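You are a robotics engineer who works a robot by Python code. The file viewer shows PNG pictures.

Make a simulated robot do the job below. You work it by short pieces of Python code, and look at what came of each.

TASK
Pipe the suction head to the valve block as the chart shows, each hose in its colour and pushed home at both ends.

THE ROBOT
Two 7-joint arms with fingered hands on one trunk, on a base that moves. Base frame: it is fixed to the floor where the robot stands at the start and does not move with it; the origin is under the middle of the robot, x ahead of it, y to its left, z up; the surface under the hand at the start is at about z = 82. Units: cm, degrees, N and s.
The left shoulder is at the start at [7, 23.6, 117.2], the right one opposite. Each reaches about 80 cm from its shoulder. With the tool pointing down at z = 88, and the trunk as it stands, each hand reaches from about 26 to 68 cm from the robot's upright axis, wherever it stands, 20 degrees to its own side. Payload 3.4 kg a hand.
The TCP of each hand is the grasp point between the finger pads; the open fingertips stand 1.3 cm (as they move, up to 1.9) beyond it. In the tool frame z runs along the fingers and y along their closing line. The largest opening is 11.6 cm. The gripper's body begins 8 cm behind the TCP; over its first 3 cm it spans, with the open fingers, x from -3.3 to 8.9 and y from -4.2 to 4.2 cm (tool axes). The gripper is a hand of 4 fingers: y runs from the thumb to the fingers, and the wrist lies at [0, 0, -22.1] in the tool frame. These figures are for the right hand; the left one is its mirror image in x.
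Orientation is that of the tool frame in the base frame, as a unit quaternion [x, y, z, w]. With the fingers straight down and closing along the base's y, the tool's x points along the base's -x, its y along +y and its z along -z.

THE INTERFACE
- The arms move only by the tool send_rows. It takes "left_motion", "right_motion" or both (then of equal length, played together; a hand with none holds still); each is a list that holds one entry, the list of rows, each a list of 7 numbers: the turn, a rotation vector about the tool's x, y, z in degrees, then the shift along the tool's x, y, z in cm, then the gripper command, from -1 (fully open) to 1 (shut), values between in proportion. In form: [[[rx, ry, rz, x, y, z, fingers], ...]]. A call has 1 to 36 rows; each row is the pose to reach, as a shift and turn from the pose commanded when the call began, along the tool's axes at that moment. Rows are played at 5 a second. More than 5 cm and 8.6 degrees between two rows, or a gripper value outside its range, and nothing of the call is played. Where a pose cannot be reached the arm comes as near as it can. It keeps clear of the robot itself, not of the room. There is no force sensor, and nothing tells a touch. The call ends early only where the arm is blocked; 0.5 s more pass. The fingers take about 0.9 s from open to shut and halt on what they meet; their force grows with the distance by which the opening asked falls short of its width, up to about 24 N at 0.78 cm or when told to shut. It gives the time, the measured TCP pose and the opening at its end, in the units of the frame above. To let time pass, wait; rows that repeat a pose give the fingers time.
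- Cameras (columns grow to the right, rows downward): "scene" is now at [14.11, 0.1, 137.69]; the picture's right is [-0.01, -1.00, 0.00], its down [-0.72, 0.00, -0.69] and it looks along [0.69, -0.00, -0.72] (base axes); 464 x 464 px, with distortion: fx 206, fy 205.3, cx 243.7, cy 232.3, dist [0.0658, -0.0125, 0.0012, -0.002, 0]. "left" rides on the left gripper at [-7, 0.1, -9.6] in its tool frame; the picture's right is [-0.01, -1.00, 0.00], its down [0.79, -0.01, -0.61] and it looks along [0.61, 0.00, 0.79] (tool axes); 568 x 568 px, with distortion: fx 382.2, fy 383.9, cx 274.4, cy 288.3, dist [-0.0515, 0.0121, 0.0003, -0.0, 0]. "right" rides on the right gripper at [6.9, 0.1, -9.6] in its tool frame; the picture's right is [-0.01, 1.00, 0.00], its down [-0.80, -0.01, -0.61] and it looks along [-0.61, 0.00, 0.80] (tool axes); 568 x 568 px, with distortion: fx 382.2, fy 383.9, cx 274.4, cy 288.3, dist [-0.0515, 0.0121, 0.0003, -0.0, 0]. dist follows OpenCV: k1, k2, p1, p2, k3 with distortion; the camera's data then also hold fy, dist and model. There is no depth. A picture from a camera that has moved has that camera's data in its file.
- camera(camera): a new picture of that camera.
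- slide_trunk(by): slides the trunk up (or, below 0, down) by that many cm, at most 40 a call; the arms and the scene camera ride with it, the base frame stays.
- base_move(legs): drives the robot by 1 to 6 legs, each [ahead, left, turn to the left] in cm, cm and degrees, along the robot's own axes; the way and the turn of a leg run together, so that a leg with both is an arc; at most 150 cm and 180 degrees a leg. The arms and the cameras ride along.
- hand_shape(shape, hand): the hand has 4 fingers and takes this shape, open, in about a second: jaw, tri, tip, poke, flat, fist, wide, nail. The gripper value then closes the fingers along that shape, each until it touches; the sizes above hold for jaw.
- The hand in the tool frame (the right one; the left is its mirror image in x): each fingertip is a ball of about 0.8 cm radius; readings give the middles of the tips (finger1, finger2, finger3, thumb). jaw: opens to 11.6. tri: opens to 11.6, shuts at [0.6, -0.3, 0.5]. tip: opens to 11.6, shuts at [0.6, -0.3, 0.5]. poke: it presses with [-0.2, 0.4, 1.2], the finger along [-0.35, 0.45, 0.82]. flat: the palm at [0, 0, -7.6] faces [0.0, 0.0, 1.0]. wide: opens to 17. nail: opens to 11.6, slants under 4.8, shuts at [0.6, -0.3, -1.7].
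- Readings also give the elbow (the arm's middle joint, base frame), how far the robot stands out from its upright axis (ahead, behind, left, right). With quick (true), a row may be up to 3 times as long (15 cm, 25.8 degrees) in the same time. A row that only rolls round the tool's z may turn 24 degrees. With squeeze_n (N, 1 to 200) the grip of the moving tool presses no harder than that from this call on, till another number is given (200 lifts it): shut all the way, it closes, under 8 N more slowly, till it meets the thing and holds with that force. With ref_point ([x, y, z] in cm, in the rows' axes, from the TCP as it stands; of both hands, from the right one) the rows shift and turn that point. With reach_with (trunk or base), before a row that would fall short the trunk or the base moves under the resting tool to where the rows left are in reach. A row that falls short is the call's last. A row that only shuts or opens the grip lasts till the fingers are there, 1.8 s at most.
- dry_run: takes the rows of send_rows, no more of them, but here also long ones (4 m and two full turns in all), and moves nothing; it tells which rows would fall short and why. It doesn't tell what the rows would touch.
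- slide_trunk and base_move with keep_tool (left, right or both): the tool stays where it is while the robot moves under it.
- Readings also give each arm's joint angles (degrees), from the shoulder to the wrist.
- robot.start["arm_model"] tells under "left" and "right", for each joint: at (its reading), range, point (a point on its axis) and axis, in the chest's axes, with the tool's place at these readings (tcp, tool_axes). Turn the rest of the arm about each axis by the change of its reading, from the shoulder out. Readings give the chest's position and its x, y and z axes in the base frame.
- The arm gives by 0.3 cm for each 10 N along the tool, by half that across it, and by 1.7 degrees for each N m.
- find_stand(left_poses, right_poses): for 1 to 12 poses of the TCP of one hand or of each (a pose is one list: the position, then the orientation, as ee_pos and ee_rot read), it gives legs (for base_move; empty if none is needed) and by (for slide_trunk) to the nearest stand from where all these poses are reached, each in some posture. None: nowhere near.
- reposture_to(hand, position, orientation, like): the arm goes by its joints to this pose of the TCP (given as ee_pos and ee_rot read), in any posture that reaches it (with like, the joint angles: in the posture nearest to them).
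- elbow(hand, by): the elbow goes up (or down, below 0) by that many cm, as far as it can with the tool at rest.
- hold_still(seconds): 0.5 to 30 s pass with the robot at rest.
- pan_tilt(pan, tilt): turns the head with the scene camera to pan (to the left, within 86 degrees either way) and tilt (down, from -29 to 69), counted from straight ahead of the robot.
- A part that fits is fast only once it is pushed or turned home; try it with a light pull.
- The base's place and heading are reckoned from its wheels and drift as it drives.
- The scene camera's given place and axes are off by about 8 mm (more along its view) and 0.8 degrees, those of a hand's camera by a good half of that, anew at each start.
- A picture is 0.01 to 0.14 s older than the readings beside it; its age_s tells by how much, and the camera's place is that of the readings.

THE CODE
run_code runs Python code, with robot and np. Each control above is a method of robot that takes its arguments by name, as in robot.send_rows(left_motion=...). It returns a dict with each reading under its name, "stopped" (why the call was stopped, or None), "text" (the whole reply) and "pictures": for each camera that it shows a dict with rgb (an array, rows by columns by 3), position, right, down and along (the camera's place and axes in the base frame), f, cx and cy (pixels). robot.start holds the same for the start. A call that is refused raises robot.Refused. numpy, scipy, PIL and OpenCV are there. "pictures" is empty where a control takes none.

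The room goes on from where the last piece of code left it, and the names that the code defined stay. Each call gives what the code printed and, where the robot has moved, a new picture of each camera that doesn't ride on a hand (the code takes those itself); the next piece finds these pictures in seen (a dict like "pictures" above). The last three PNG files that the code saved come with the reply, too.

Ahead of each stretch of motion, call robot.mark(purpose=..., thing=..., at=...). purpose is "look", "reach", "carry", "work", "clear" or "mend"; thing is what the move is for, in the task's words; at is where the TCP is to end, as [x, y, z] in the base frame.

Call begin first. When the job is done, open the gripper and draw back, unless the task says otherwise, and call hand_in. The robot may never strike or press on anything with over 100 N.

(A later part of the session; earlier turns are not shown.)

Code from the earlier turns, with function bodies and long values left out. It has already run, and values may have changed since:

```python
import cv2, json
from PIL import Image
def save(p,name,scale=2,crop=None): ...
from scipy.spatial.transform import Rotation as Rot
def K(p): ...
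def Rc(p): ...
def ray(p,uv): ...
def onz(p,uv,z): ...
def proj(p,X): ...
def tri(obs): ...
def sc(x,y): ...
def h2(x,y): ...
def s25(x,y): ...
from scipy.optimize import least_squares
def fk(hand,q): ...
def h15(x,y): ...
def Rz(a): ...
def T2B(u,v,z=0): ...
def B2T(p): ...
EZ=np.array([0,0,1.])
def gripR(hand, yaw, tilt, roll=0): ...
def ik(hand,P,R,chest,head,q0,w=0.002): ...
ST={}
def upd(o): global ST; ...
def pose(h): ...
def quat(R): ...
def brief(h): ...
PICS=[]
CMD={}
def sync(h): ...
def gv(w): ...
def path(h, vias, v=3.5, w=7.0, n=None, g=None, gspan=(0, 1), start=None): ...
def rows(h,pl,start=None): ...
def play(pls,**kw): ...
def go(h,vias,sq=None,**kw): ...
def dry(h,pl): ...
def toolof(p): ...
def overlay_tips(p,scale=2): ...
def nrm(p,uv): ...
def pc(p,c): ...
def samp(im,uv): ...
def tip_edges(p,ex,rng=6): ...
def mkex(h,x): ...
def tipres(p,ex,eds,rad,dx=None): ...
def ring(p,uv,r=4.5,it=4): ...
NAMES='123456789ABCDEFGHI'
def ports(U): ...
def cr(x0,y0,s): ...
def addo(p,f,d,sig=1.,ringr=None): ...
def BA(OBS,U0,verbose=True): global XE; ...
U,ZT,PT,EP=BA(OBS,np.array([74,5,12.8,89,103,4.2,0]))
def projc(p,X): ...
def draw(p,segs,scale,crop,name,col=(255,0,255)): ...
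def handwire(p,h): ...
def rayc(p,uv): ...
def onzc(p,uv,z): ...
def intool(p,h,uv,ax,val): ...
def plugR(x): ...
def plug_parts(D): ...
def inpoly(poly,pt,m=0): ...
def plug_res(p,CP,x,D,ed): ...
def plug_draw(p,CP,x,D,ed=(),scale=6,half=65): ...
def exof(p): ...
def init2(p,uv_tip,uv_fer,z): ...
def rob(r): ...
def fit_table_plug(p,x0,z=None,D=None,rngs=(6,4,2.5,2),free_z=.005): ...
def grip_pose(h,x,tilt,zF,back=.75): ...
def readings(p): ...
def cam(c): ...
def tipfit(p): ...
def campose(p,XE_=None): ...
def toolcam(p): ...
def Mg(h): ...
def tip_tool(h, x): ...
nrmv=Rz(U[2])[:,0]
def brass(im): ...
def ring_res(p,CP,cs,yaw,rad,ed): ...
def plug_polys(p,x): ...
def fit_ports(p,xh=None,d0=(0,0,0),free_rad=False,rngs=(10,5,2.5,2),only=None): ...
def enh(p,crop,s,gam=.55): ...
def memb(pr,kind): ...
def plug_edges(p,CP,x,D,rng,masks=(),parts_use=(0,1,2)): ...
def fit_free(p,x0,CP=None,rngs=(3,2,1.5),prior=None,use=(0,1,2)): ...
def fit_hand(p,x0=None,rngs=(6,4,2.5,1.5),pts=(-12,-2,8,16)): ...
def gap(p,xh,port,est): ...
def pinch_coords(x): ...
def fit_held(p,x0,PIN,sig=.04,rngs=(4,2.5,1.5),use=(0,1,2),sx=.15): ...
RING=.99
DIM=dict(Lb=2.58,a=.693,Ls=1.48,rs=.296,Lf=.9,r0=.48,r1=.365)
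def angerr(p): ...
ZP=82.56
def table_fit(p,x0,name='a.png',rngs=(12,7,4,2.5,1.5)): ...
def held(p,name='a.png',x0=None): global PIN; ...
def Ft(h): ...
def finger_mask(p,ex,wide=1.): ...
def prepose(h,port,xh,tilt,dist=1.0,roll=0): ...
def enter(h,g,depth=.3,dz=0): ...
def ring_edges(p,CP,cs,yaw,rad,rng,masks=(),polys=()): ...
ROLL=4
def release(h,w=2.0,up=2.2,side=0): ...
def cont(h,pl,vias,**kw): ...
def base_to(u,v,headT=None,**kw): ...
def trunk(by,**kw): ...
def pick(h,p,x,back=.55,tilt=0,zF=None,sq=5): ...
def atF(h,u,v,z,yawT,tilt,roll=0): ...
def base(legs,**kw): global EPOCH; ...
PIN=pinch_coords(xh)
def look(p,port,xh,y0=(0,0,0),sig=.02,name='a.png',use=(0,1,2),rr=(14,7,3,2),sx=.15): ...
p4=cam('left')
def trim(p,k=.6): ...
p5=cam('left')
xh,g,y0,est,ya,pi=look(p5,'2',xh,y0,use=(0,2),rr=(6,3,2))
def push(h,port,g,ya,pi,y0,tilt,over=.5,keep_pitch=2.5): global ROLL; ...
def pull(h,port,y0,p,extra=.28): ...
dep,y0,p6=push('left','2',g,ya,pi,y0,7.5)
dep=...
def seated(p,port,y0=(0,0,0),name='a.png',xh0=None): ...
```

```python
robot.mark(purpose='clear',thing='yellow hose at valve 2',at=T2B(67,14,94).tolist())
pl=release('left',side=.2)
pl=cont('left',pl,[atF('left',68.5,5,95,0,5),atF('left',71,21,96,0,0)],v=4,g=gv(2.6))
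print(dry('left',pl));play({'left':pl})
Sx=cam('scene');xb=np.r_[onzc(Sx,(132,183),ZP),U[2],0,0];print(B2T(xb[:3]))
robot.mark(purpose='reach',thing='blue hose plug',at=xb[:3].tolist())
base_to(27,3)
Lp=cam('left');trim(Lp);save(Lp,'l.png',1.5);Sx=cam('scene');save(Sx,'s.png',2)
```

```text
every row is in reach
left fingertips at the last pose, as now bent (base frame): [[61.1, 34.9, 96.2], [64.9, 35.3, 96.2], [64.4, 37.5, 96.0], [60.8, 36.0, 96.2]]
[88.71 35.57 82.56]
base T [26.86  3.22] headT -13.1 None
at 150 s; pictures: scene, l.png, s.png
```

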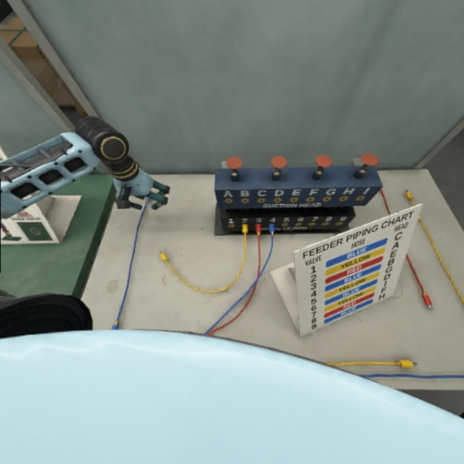

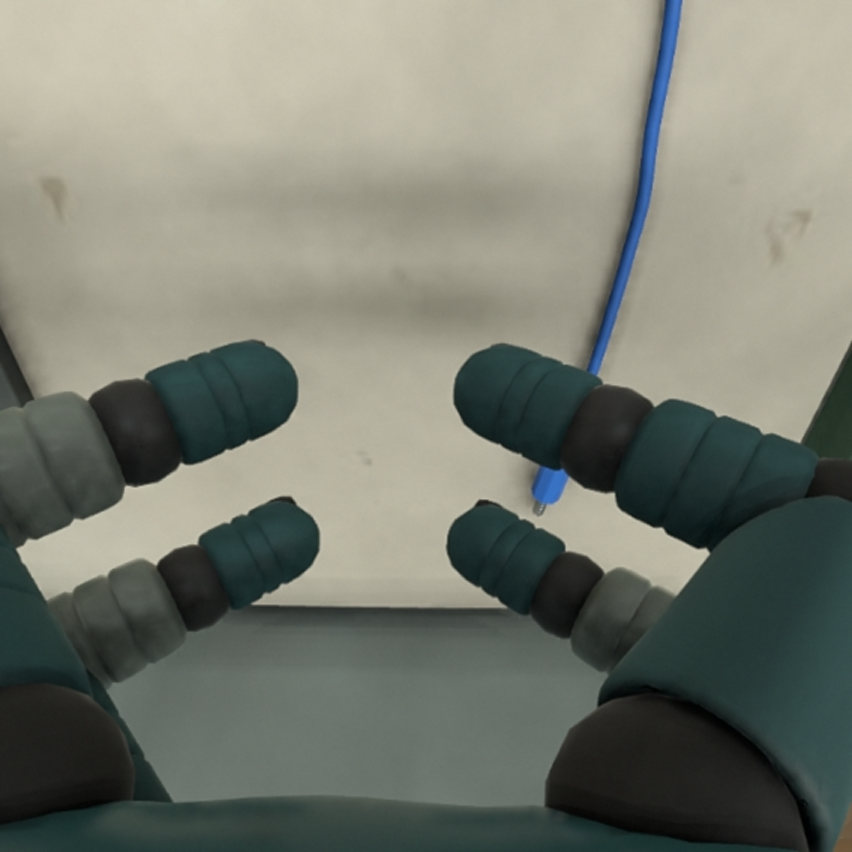

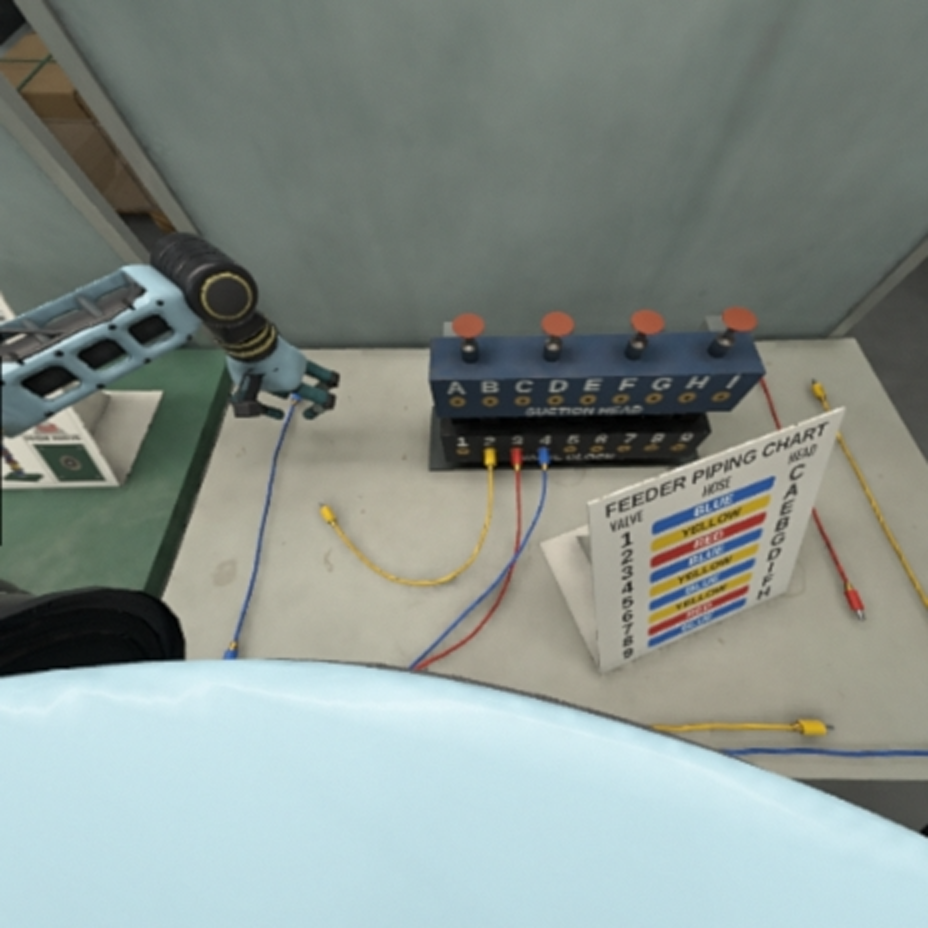

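```python
COL='blue'
a=onzc(Lp,h15(538,514),ZP);b=onzc(Lp,h15(597,374),82.5);d=(a-b)/np.linalg.norm(a-b);xb=np.r_[a-d*2.75,np.degrees(np.arctan2(d[1],d[0])),0,0];print(B2T(xb[:3]),xb[3]-U[2])
def hover(h,x,vias=(),hz=86.5,back=.55,w=2.6,name='a.png',rngs=(14,8,4,2.5,1.5),v=3.8,pre=None):
    Ph,Rh=grip_pose(h,x,0,hz,back=back)
    pl=cont(h,pre,list(vias)+[(Ph,Rh)],v=v,g=gv(w),gspan=(0,.7)) if pre else path(h,list(vias)+[(Ph,Rh)],v=v,g=gv(w),gspan=(0,.7))
    t=dry(h,pl)
    if not t.startswith('every'): print(t);raise RuntimeError('reach')
    play({h:pl});brief(h);p=cam(h);print('trim',trim(p,.5));return p,table_fit(p,x,name,rngs)
Lp,xb=hover('left',xb)
```

```text
[88.25 36.22 82.54] -9.290160804187042
left T [85.83 36.45 84.8 ] q [ 36.  51. -40.  63.  61. -79. -86.] w 2.47 elbowT [ 56.  41. 114.] chest [26.33, 9.12, 128.22] base [25.44, 9.22, -0.0] t 152.4
trim [ 0.   -0.11 -0.03]
plug T [88.21 35.83 82.56] yawT -8.9 pitch 0.2 roll -0.3 res 0.11 220
at 152 s; pictures: scene, a.png
```

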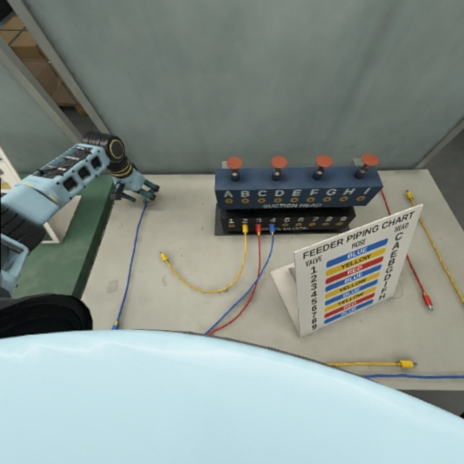

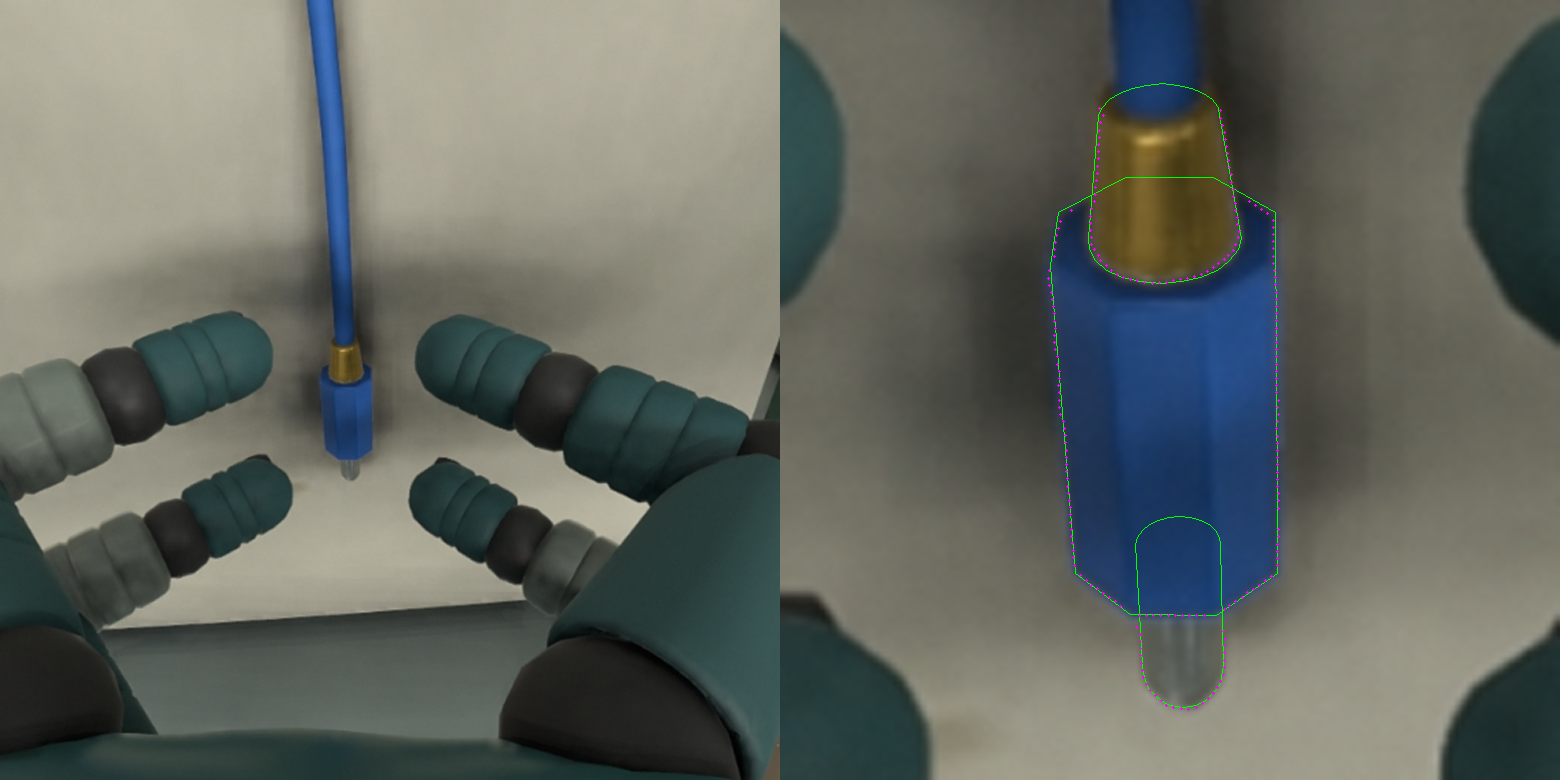

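```python
def grip(h,p,x,**kw):
    global PIN
    p1=pick(h,p,x,**kw);ty=[t[1] for t in ST[h+'_fingertips']]
    xf,ed,e=fit_hand(p1,np.array([.65,0,-.4,0,0,0]));pz=pinch_coords(xf)
    PIN=np.array([pz[0]-(.41-pz[2]),0,.41]);xh,ed,e=fit_held(p1,xf,PIN,.01);PIN=pinch_coords(xh)
    print('grip lag',B2T(readings(p1)[0]-CMD[h][0]),'tips',ty,'free',xf,'held',xh,len(ed),round(e,2))
    Image.fromarray(np.hstack([cv2.resize(p1['rgb'],(780,780),interpolation=cv2.INTER_CUBIC),plug_draw(p1,toolcam(p1),xh,DIM,ed,6,65)])).save('b.png')
    ok=abs(ty[1])+abs(ty[2])>2.3 and abs(xh[3])<7 and abs(xh[4])<7 and .2<xh[0]<1.05 and len(ed)>80
    if not ok: raise RuntimeError('grip')
    return xh
def carry(h,port,xh,vias,tilt,roll,dist=1.3,v=3.5,w=7):
    P,R=CMD[h];Pp,Rg=prepose(h,port,xh,tilt,dist,roll)
    pl=path(h,[(P+EZ*1.6,R)]+list(vias)+[(Pp+T2B(-1,0,3),Rg),(Pp,Rg)],v=v,w=w);t=dry(h,pl)
    if not t.startswith('every'): print(t);raise RuntimeError('reach')
    play({h:pl});brief(h);print([t[1] for t in ST[h+'_fingertips']]);p=cam(h);out=look(p,port,xh,use=(0,2));trim(p,.5);return out
xh=grip('left',Lp,xb)
robot.mark(purpose='carry',thing='blue hose to valve 1',at=(ports(U)['1']-T2B(6,0)).tolist())
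xh,g,y0,est,ya,pi=carry('left','1',xh,[atF('left',82,29,96,-12,4),atF('left',73,19,104,-12,6),atF('left',66.5,9,101,-6,4)],3.5,-4)
```

```text
grip lag [ 0.08 -0.28  0.24] tips [0.99, 1.42, -1.28, -0.95] free [ 0.52 -0.02 -0.42  1.56  2.38  3.9 ] held [ 0.49 -0.02 -0.39  1.53  2.21  3.38] 206 0.26
left T [65.86  4.75 87.15] q [ 34.  39. -66. 115.  44. -88. -13.] w 0.32 elbowT [ 56.  36. 110.] chest [26.41, 8.95, 128.23] base [25.44, 9.22, -0.0] t 160.0
[0.89, 1.38, -1.25, -0.66]
plug [ 0.58 -0.04 -0.38  1.19  2.69  4.7 ] 0.36 174 pin [-0.56  0.05  0.4 ] | port [72.25  4.8  88.74] 0.3 77 | GAP [ 1.59  0.08 -0.09] yaw -0.5 pitch 6.0 lag [-0.35 -0.15 -0.05]
at 160 s; pictures: scene, b.png, a.png
```

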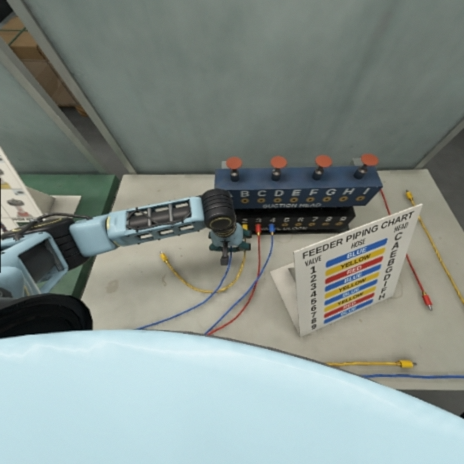

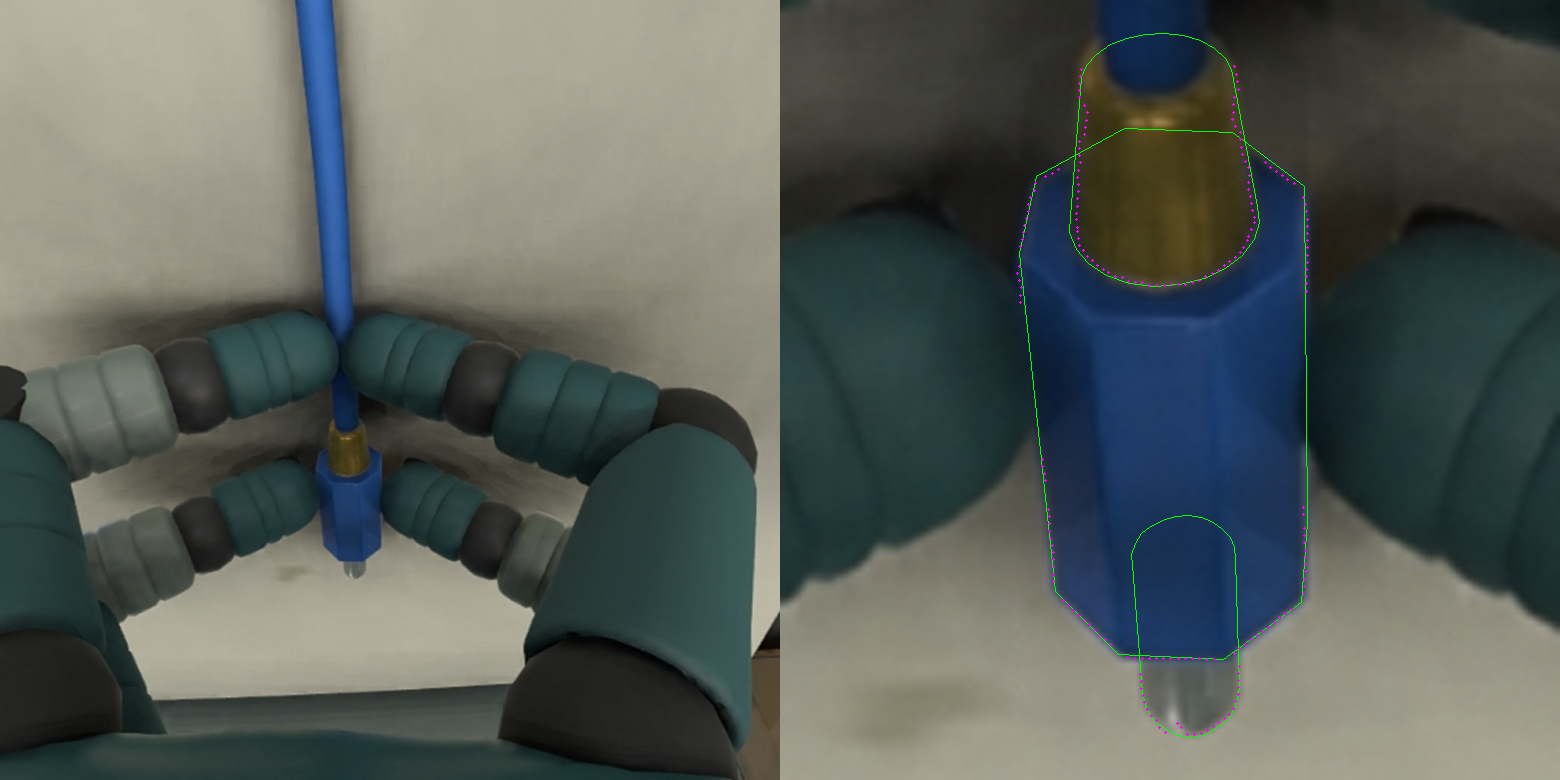

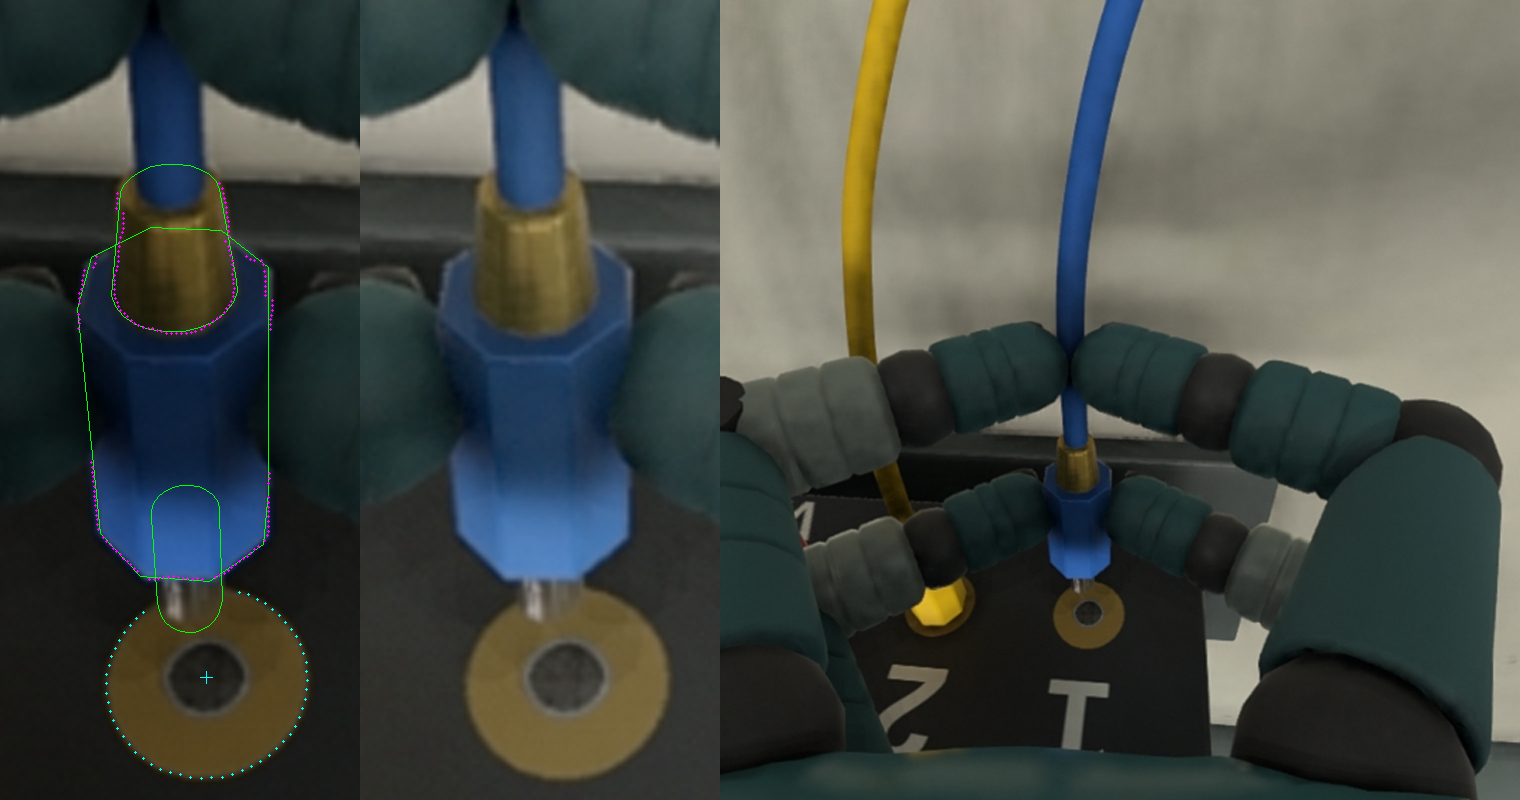

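```python
FILLED=set('234')
_fp=fit_ports
def fit_ports(p,xh=None,d0=(0,0,0),free_rad=False,rngs=(10,5,2.5,2),only=None):
    return _fp(p,xh,d0,free_rad,rngs,[k for k in NAMES if k not in FILLED])
p4=[p for p in PICS if p['cam']=='left'][-1]
xh,g,y0,est,ya,pi=look(p4,'1',xh,use=(0,2))
def insert(h,port,xh_,g,y0,tilt,dz=.05,over=.5):
    global xh
    xh=xh_
    robot.mark(purpose='work',thing='%s plug into port %s'%(COL,port),at=(CMD[h][0]+g+nrmv*1.2).tolist())
    enter(h,g,.4,dz)
    p=cam(h);xh,g,y0,est,ya,pi=look(p,port,xh,y0,use=(0,2),rr=(6,3,2));gT=B2T(g)
    if not(gT[0]<-.08 and abs(gT[1])<.13 and abs(gT[2]+.07)<.17): print('NOT IN');return False,g,y0,ya,pi
    dep,y0,p=push(h,port,g,ya,pi,y0,tilt,over)
    if dep<1.08: print('NOT HOME');return False,g,y0,ya,pi
    dep=pull(h,port,y0,p)
    if dep>1.08: FILLED.add(port);print('DONE',port)
    return dep>1.08,g,y0,ya,pi
ok,g,y0,ya,pi=insert('left','1',xh,g,y0,9)
```

```text
plug [ 0.58 -0.04 -0.38  1.17  2.69  4.73] 0.36 177 pin [-0.56  0.05  0.4 ] | port [72.34  4.79 88.71] 0.05 53 | GAP [ 1.67  0.07 -0.12] yaw -0.5 pitch 6.0 lag [-0.18 -0.07 -0.03]
plug [ 0.54 -0.04 -0.38  1.62  2.39  3.34] 0.33 178 pin [-0.52  0.05  0.4 ] | port [72.35  4.78 88.74] 0.07 41 | GAP [-0.42 -0.02 -0.11] yaw -0.1 pitch 5.6 lag [-0.16 -0.14  0.13]
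DEPTH 1.19 side -0.02 29 plug [ 0.47 -0.03 -0.44  1.62 -5.01  0.33] 161 yaw -0.4 pitch 3.9 lag [-0.66 -0.07  0.14]
DEPTH 1.18 side -0.01 29 plug [ 0.53 -0.03 -0.43  1.25 -5.19  2.59] 158 yaw -0.6 pitch 3.6 lag [ 0.17 -0.14  0.1 ]
DONE 1
at 164 s; pictures: scene, a.png, b.png, c.png
```

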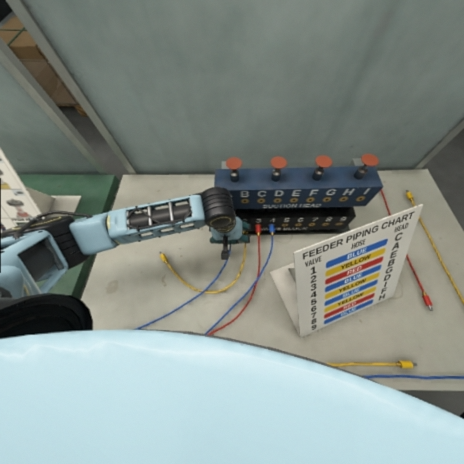

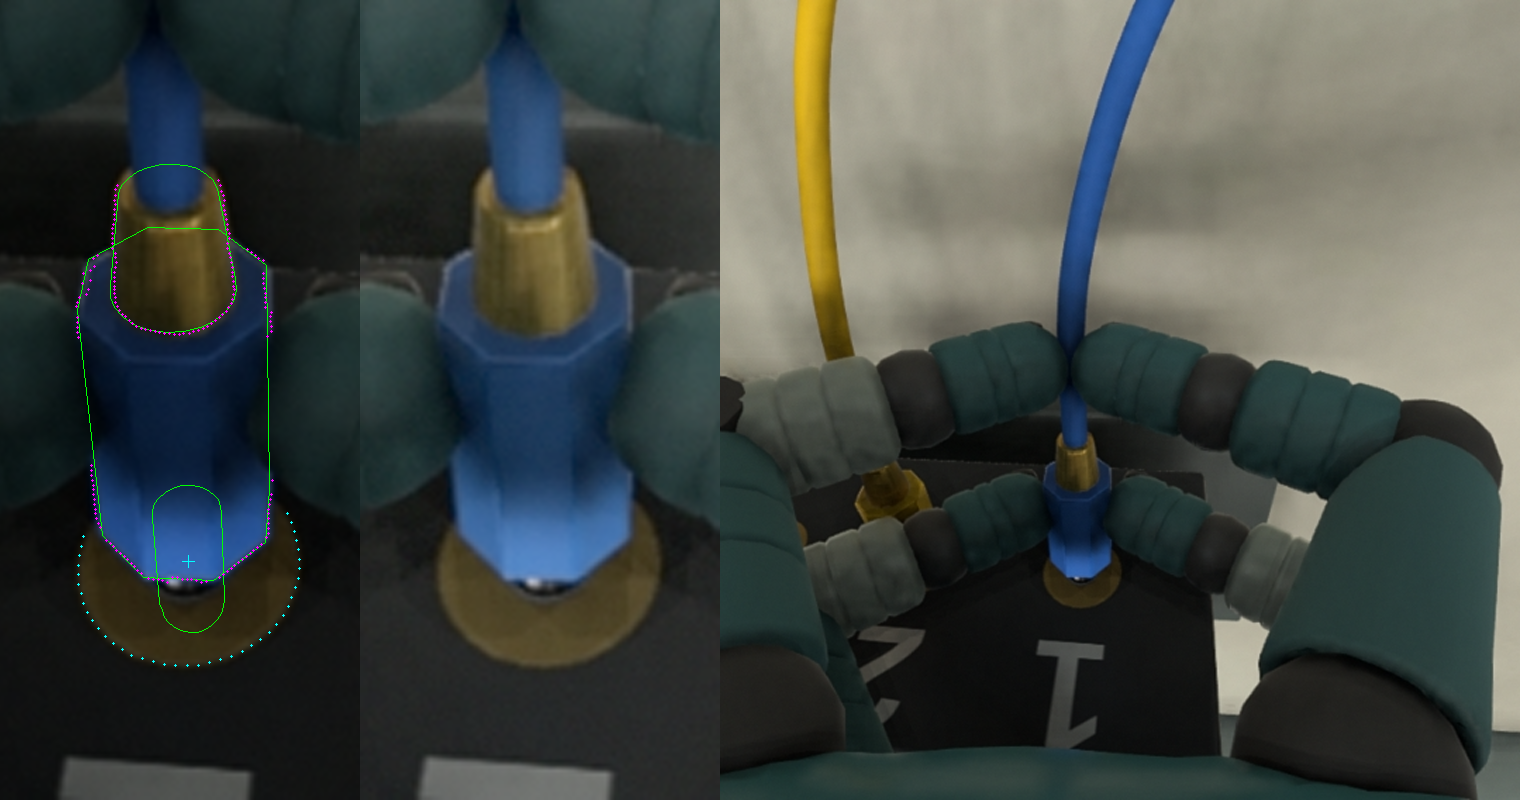

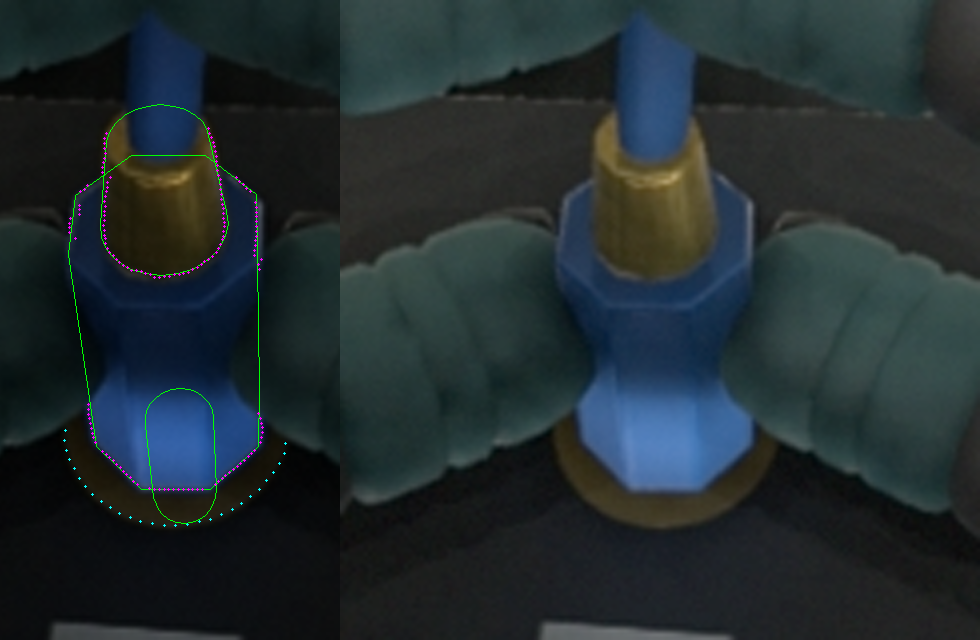

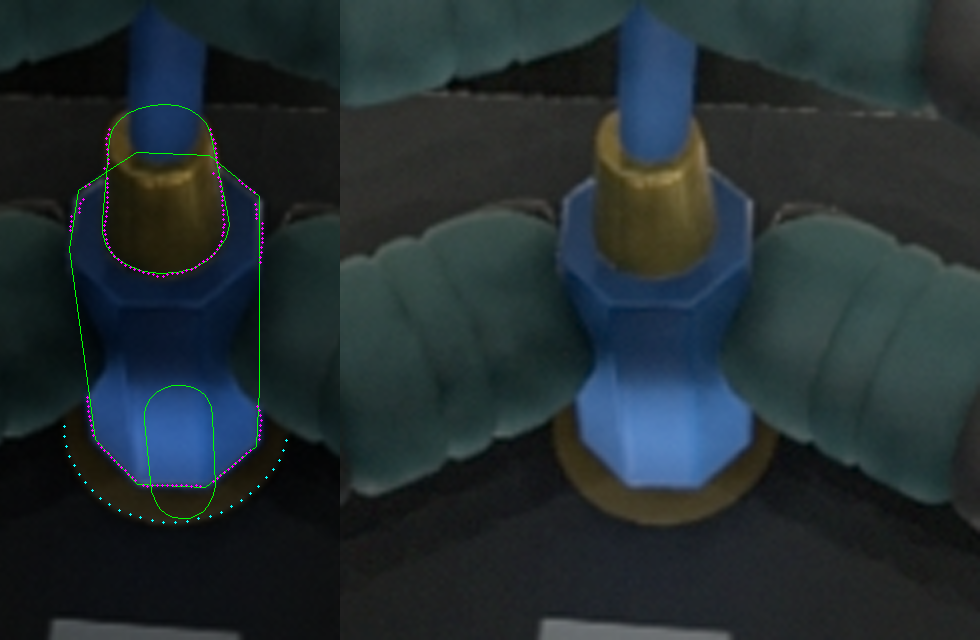

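```python
robot.mark(purpose='clear',thing='blue hose at valve 1',at=T2B(66,22,96).tolist())
pl=release('left',side=.2)
pl=cont('left',pl,[atF('left',68,9,95,5,5),atF('left',64,27,97,60,0)],v=4,g=gv(2.6))
print(dry('left',pl));play({'left':pl})
robot.mark(purpose='reach',thing='free end of the blue hose from valve 1',at=T2B(44,33,83).tolist())
base_to(10,-2)
Lp=cam('left');trim(Lp);save(Lp,'l.png',1.5);Sx=cam('scene');save(Sx,'s.png',2)
```

```text
every row is in reach
left fingertips at the last pose, as now bent (base frame): [[55.9, 37.1, 97.2], [57.6, 40.6, 97.1], [55.3, 41.3, 97.1], [54.7, 37.5, 97.1]]
base T [ 9.96 -2.14] headT -12.8 None
at 170 s; pictures: scene, l.png, s.png
```

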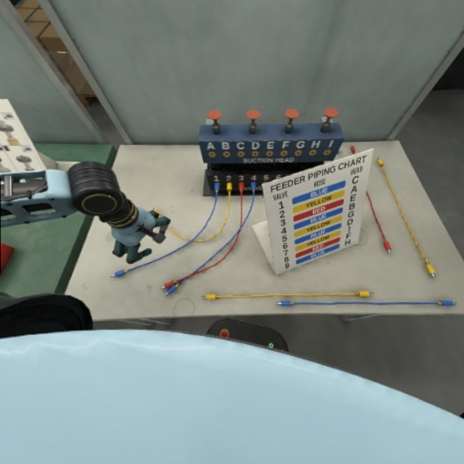

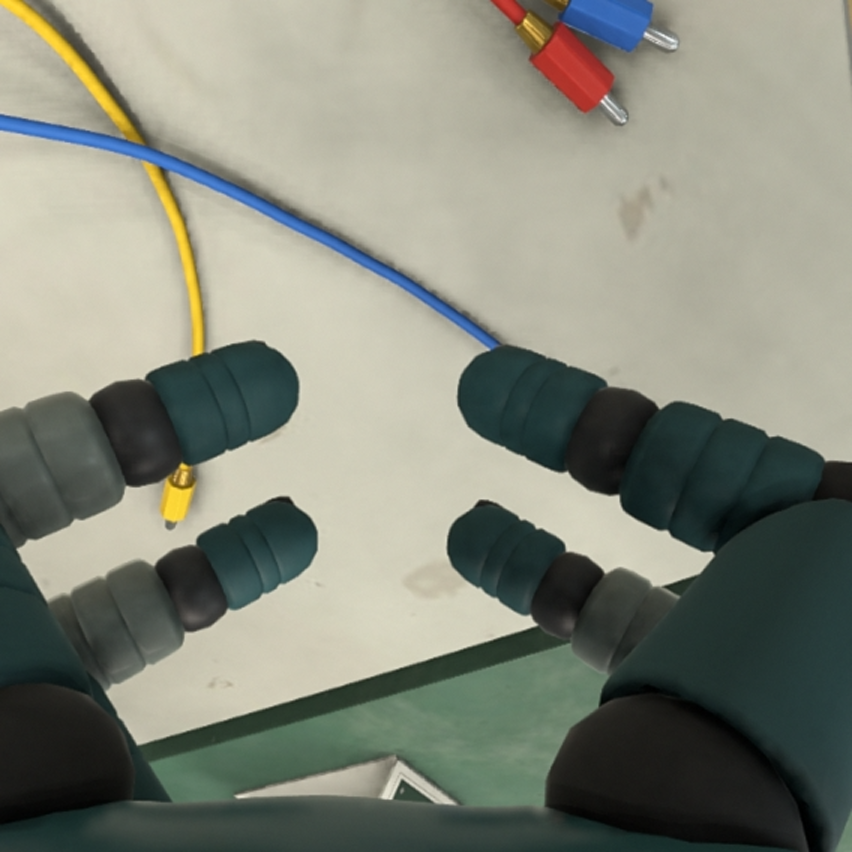

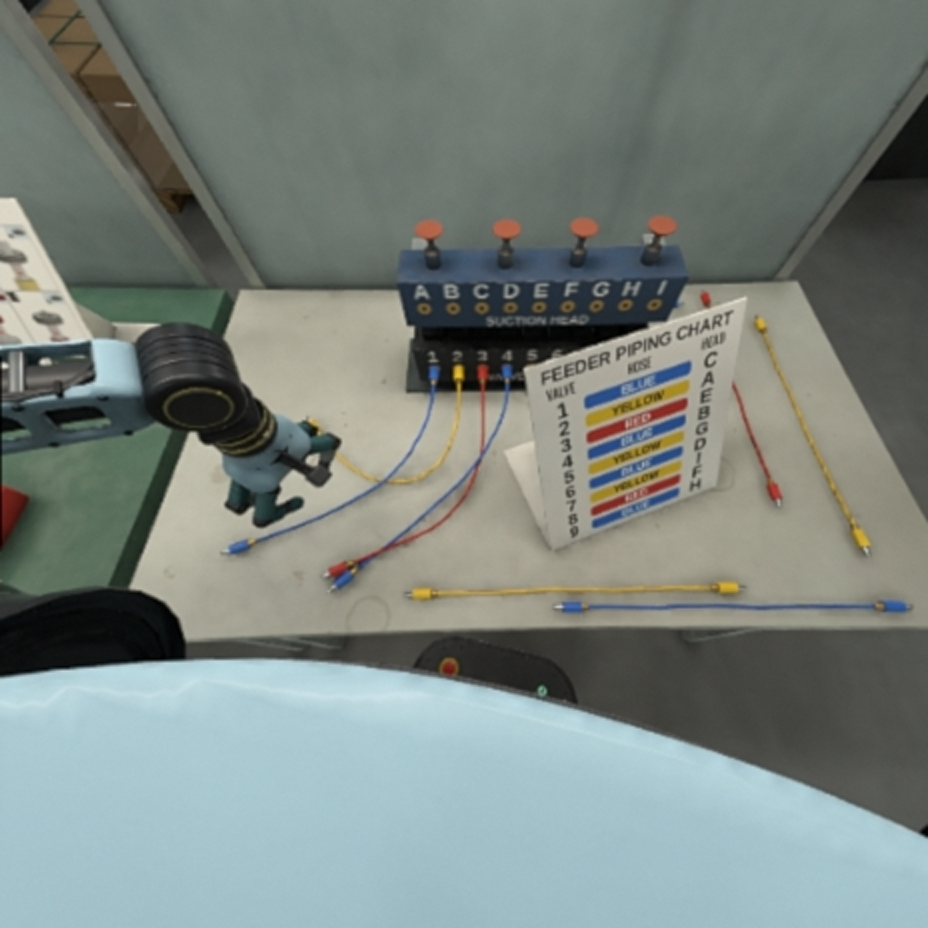

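```python
def scene_plug(p,tip,fer,f=h2):
    a=onzc(p,f(*tip),ZP);b=onzc(p,f(*fer),ZP);d=(a-b)/np.linalg.norm(a-b);x=np.r_[(a+b)/2-d*.25,np.degrees(np.arctan2(d[1],d[0])),0,0]
    print('scene plug',B2T(x[:3]),'yawT %.0f'%(x[3]-U[2]),'len %.1f'%np.linalg.norm(a-b));return x
xb=scene_plug(Sx,(221,553),(255,542))
Lp,xb=hover('left',xb,rngs=(22,14,8,4,2.5,1.5))
```

```text
scene plug [42.96 33.75 82.56] yawT 109 len 4.8
left T [43.83 31.31 84.8 ] q [  7.  99. -59. 124.  63. -42.  72.] w 2.62 elbowT [ 30.  46. 130.] chest [10.82, 0.33, 128.3] base [10.19, 0.17, 0.3] t 172.6
trim [ 0.12 -0.1   0.  ]
plug T [42.35 33.83 82.56] yawT 111.9 pitch 0.3 roll 0.7 res 0.12 211
at 173 s; pictures: scene, a.png
```

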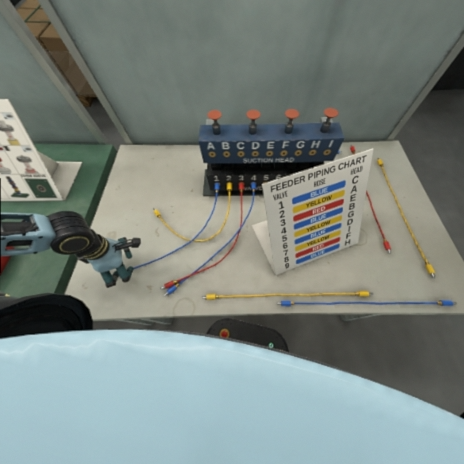

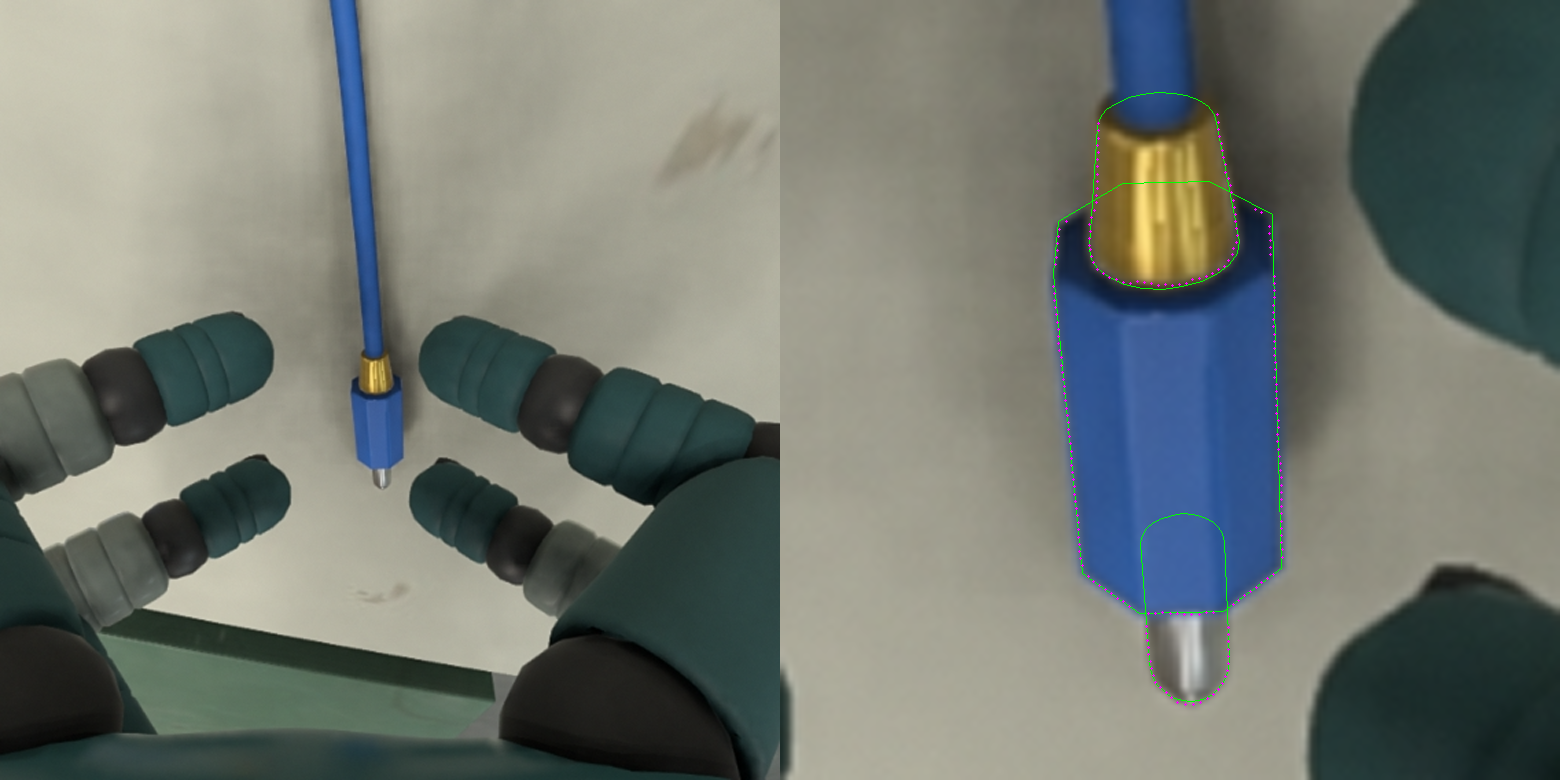

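```python
xh=grip('left',Lp,xb)
robot.mark(purpose='carry',thing='blue hose from valve 1 to port C',at=(ports(U)['C']-T2B(6,0)).tolist())
xh,g,y0,est,ya,pi=carry('left','C',xh,[atF('left',49,29,92,85,0),atF('left',58,20,100,42,0),atF('left',64,7,104.5,10,1)],2,-3,dist=1.8)
```

```text
grip lag [ 0.04 -0.1   0.11] tips [0.91, 1.41, -1.56, -0.72] free [ 0.51 -0.01 -0.33  1.57  2.3  -0.91] held [ 0.58 -0.02 -0.38  1.57  2.65 -1.04] 240 0.26
left T [ 65.24  -3.66 100.42] q [ 64.  25. -62.  82.  64. -98. -30.] w 0.27 elbowT [ 48.  23. 118.] chest [10.86, 0.0, 128.26] base [10.19, 0.17, 0.3] t 180.3
[0.78, 1.23, -1.25, -0.72]
plug [ 0.6  -0.03 -0.37  1.53  2.6   3.38] 0.27 172 pin [-0.58  0.05  0.4 ] | port [ 72.07  -3.59 101.81] 0.19 124 | GAP [ 1.8   0.08 -0.27] yaw -0.2 pitch 4.5 lag [-0.28 -0.11  0.03]
at 180 s; pictures: scene, b.png, a.png
```

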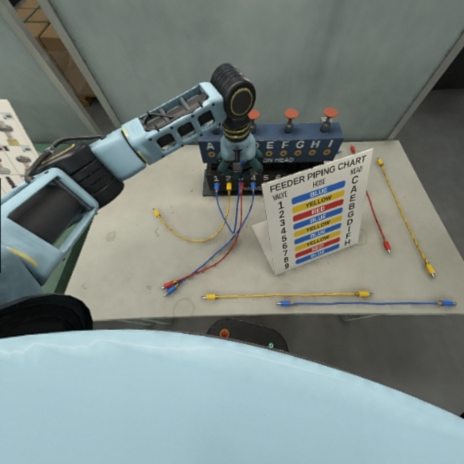

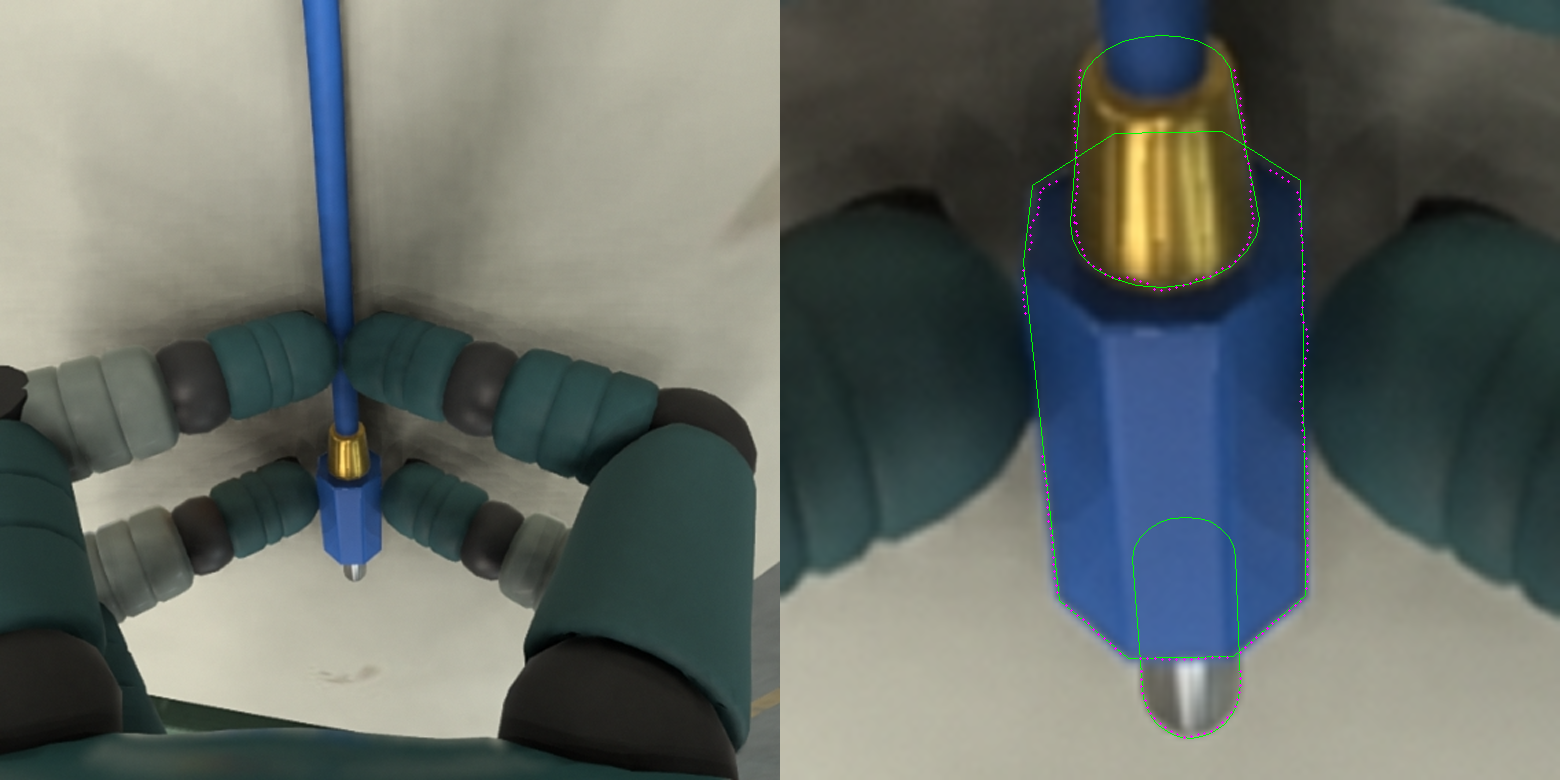

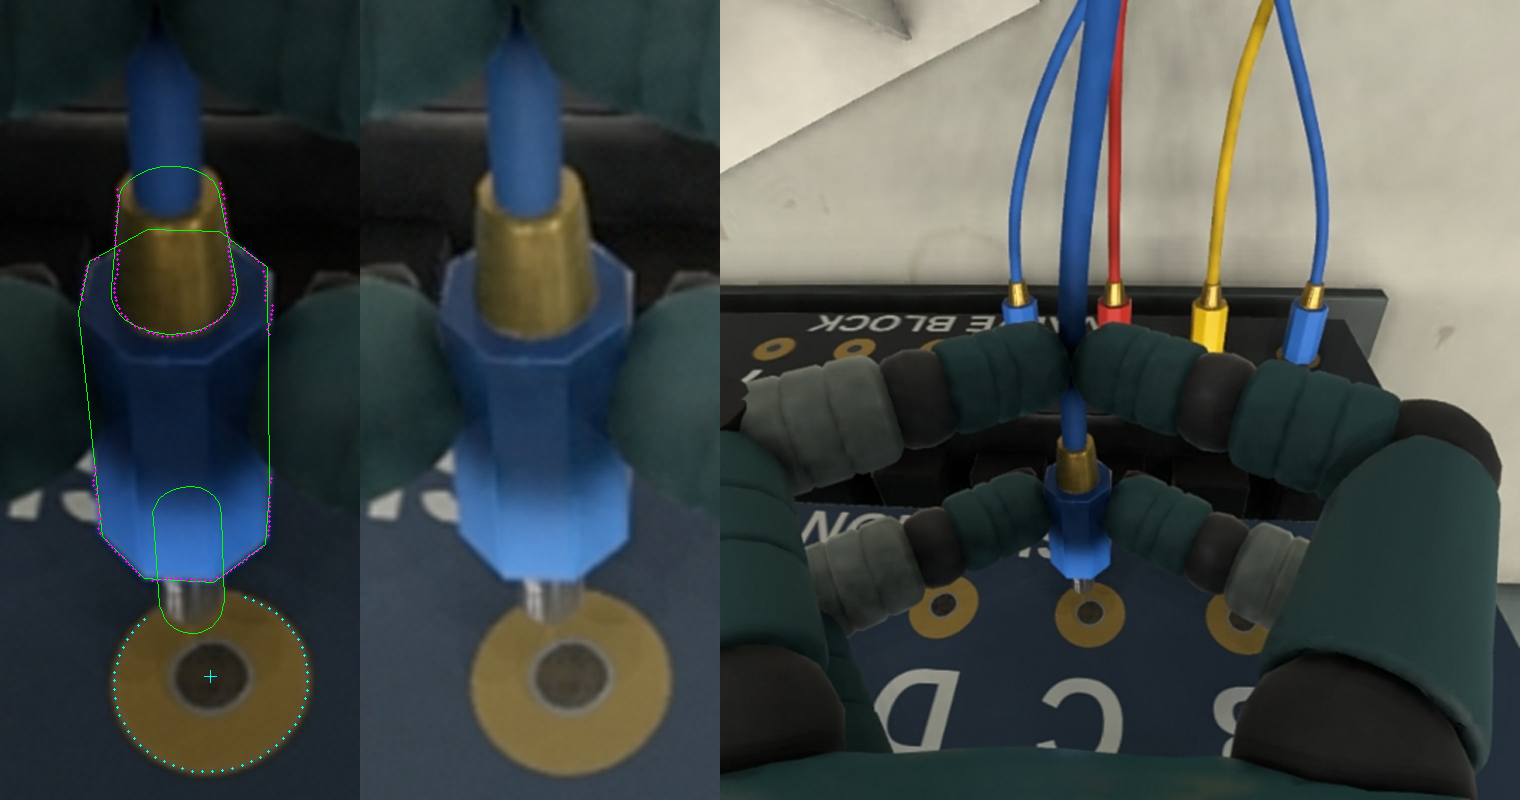

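```python
def brass(im):
    im=im.astype(float);return (im[...,0]+im[...,1])/2-im[...,2]*1.15
_re=ring_edges
def ring_edges(p,CP,cs,yaw,rad,rng,masks=(),polys=()):
    ed=_re(p,CP,cs,yaw,rad,rng,masks,polys)
    if not ed: return ed
    ins=brass(samp(p['rgb'].astype(float),np.array([e[3]-2*e[2] for e in ed])))
    return [e for e,v in zip(ed,ins) if v>3]
p4=[p for p in PICS if p['cam']=='left'][-1]
xh,g,y0,est,ya,pi=look(p4,'C',xh,use=(0,2))
print(fit_ports(p4,xh,y0,free_rad=True)[1])
```

```text
plug [ 0.6  -0.03 -0.37  1.52  2.6   3.53] 0.26 171 pin [-0.58  0.05  0.4 ] | port [ 72.1   -3.59 101.81] 0.05 126 | GAP [ 1.83  0.08 -0.27] yaw -0.2 pitch 4.5 lag [-0.14 -0.05  0.01]
[-0.09 -0.05 -0.27  0.3  -0.22  0.11  0.99]
at 180 s; pictures: a.png
```

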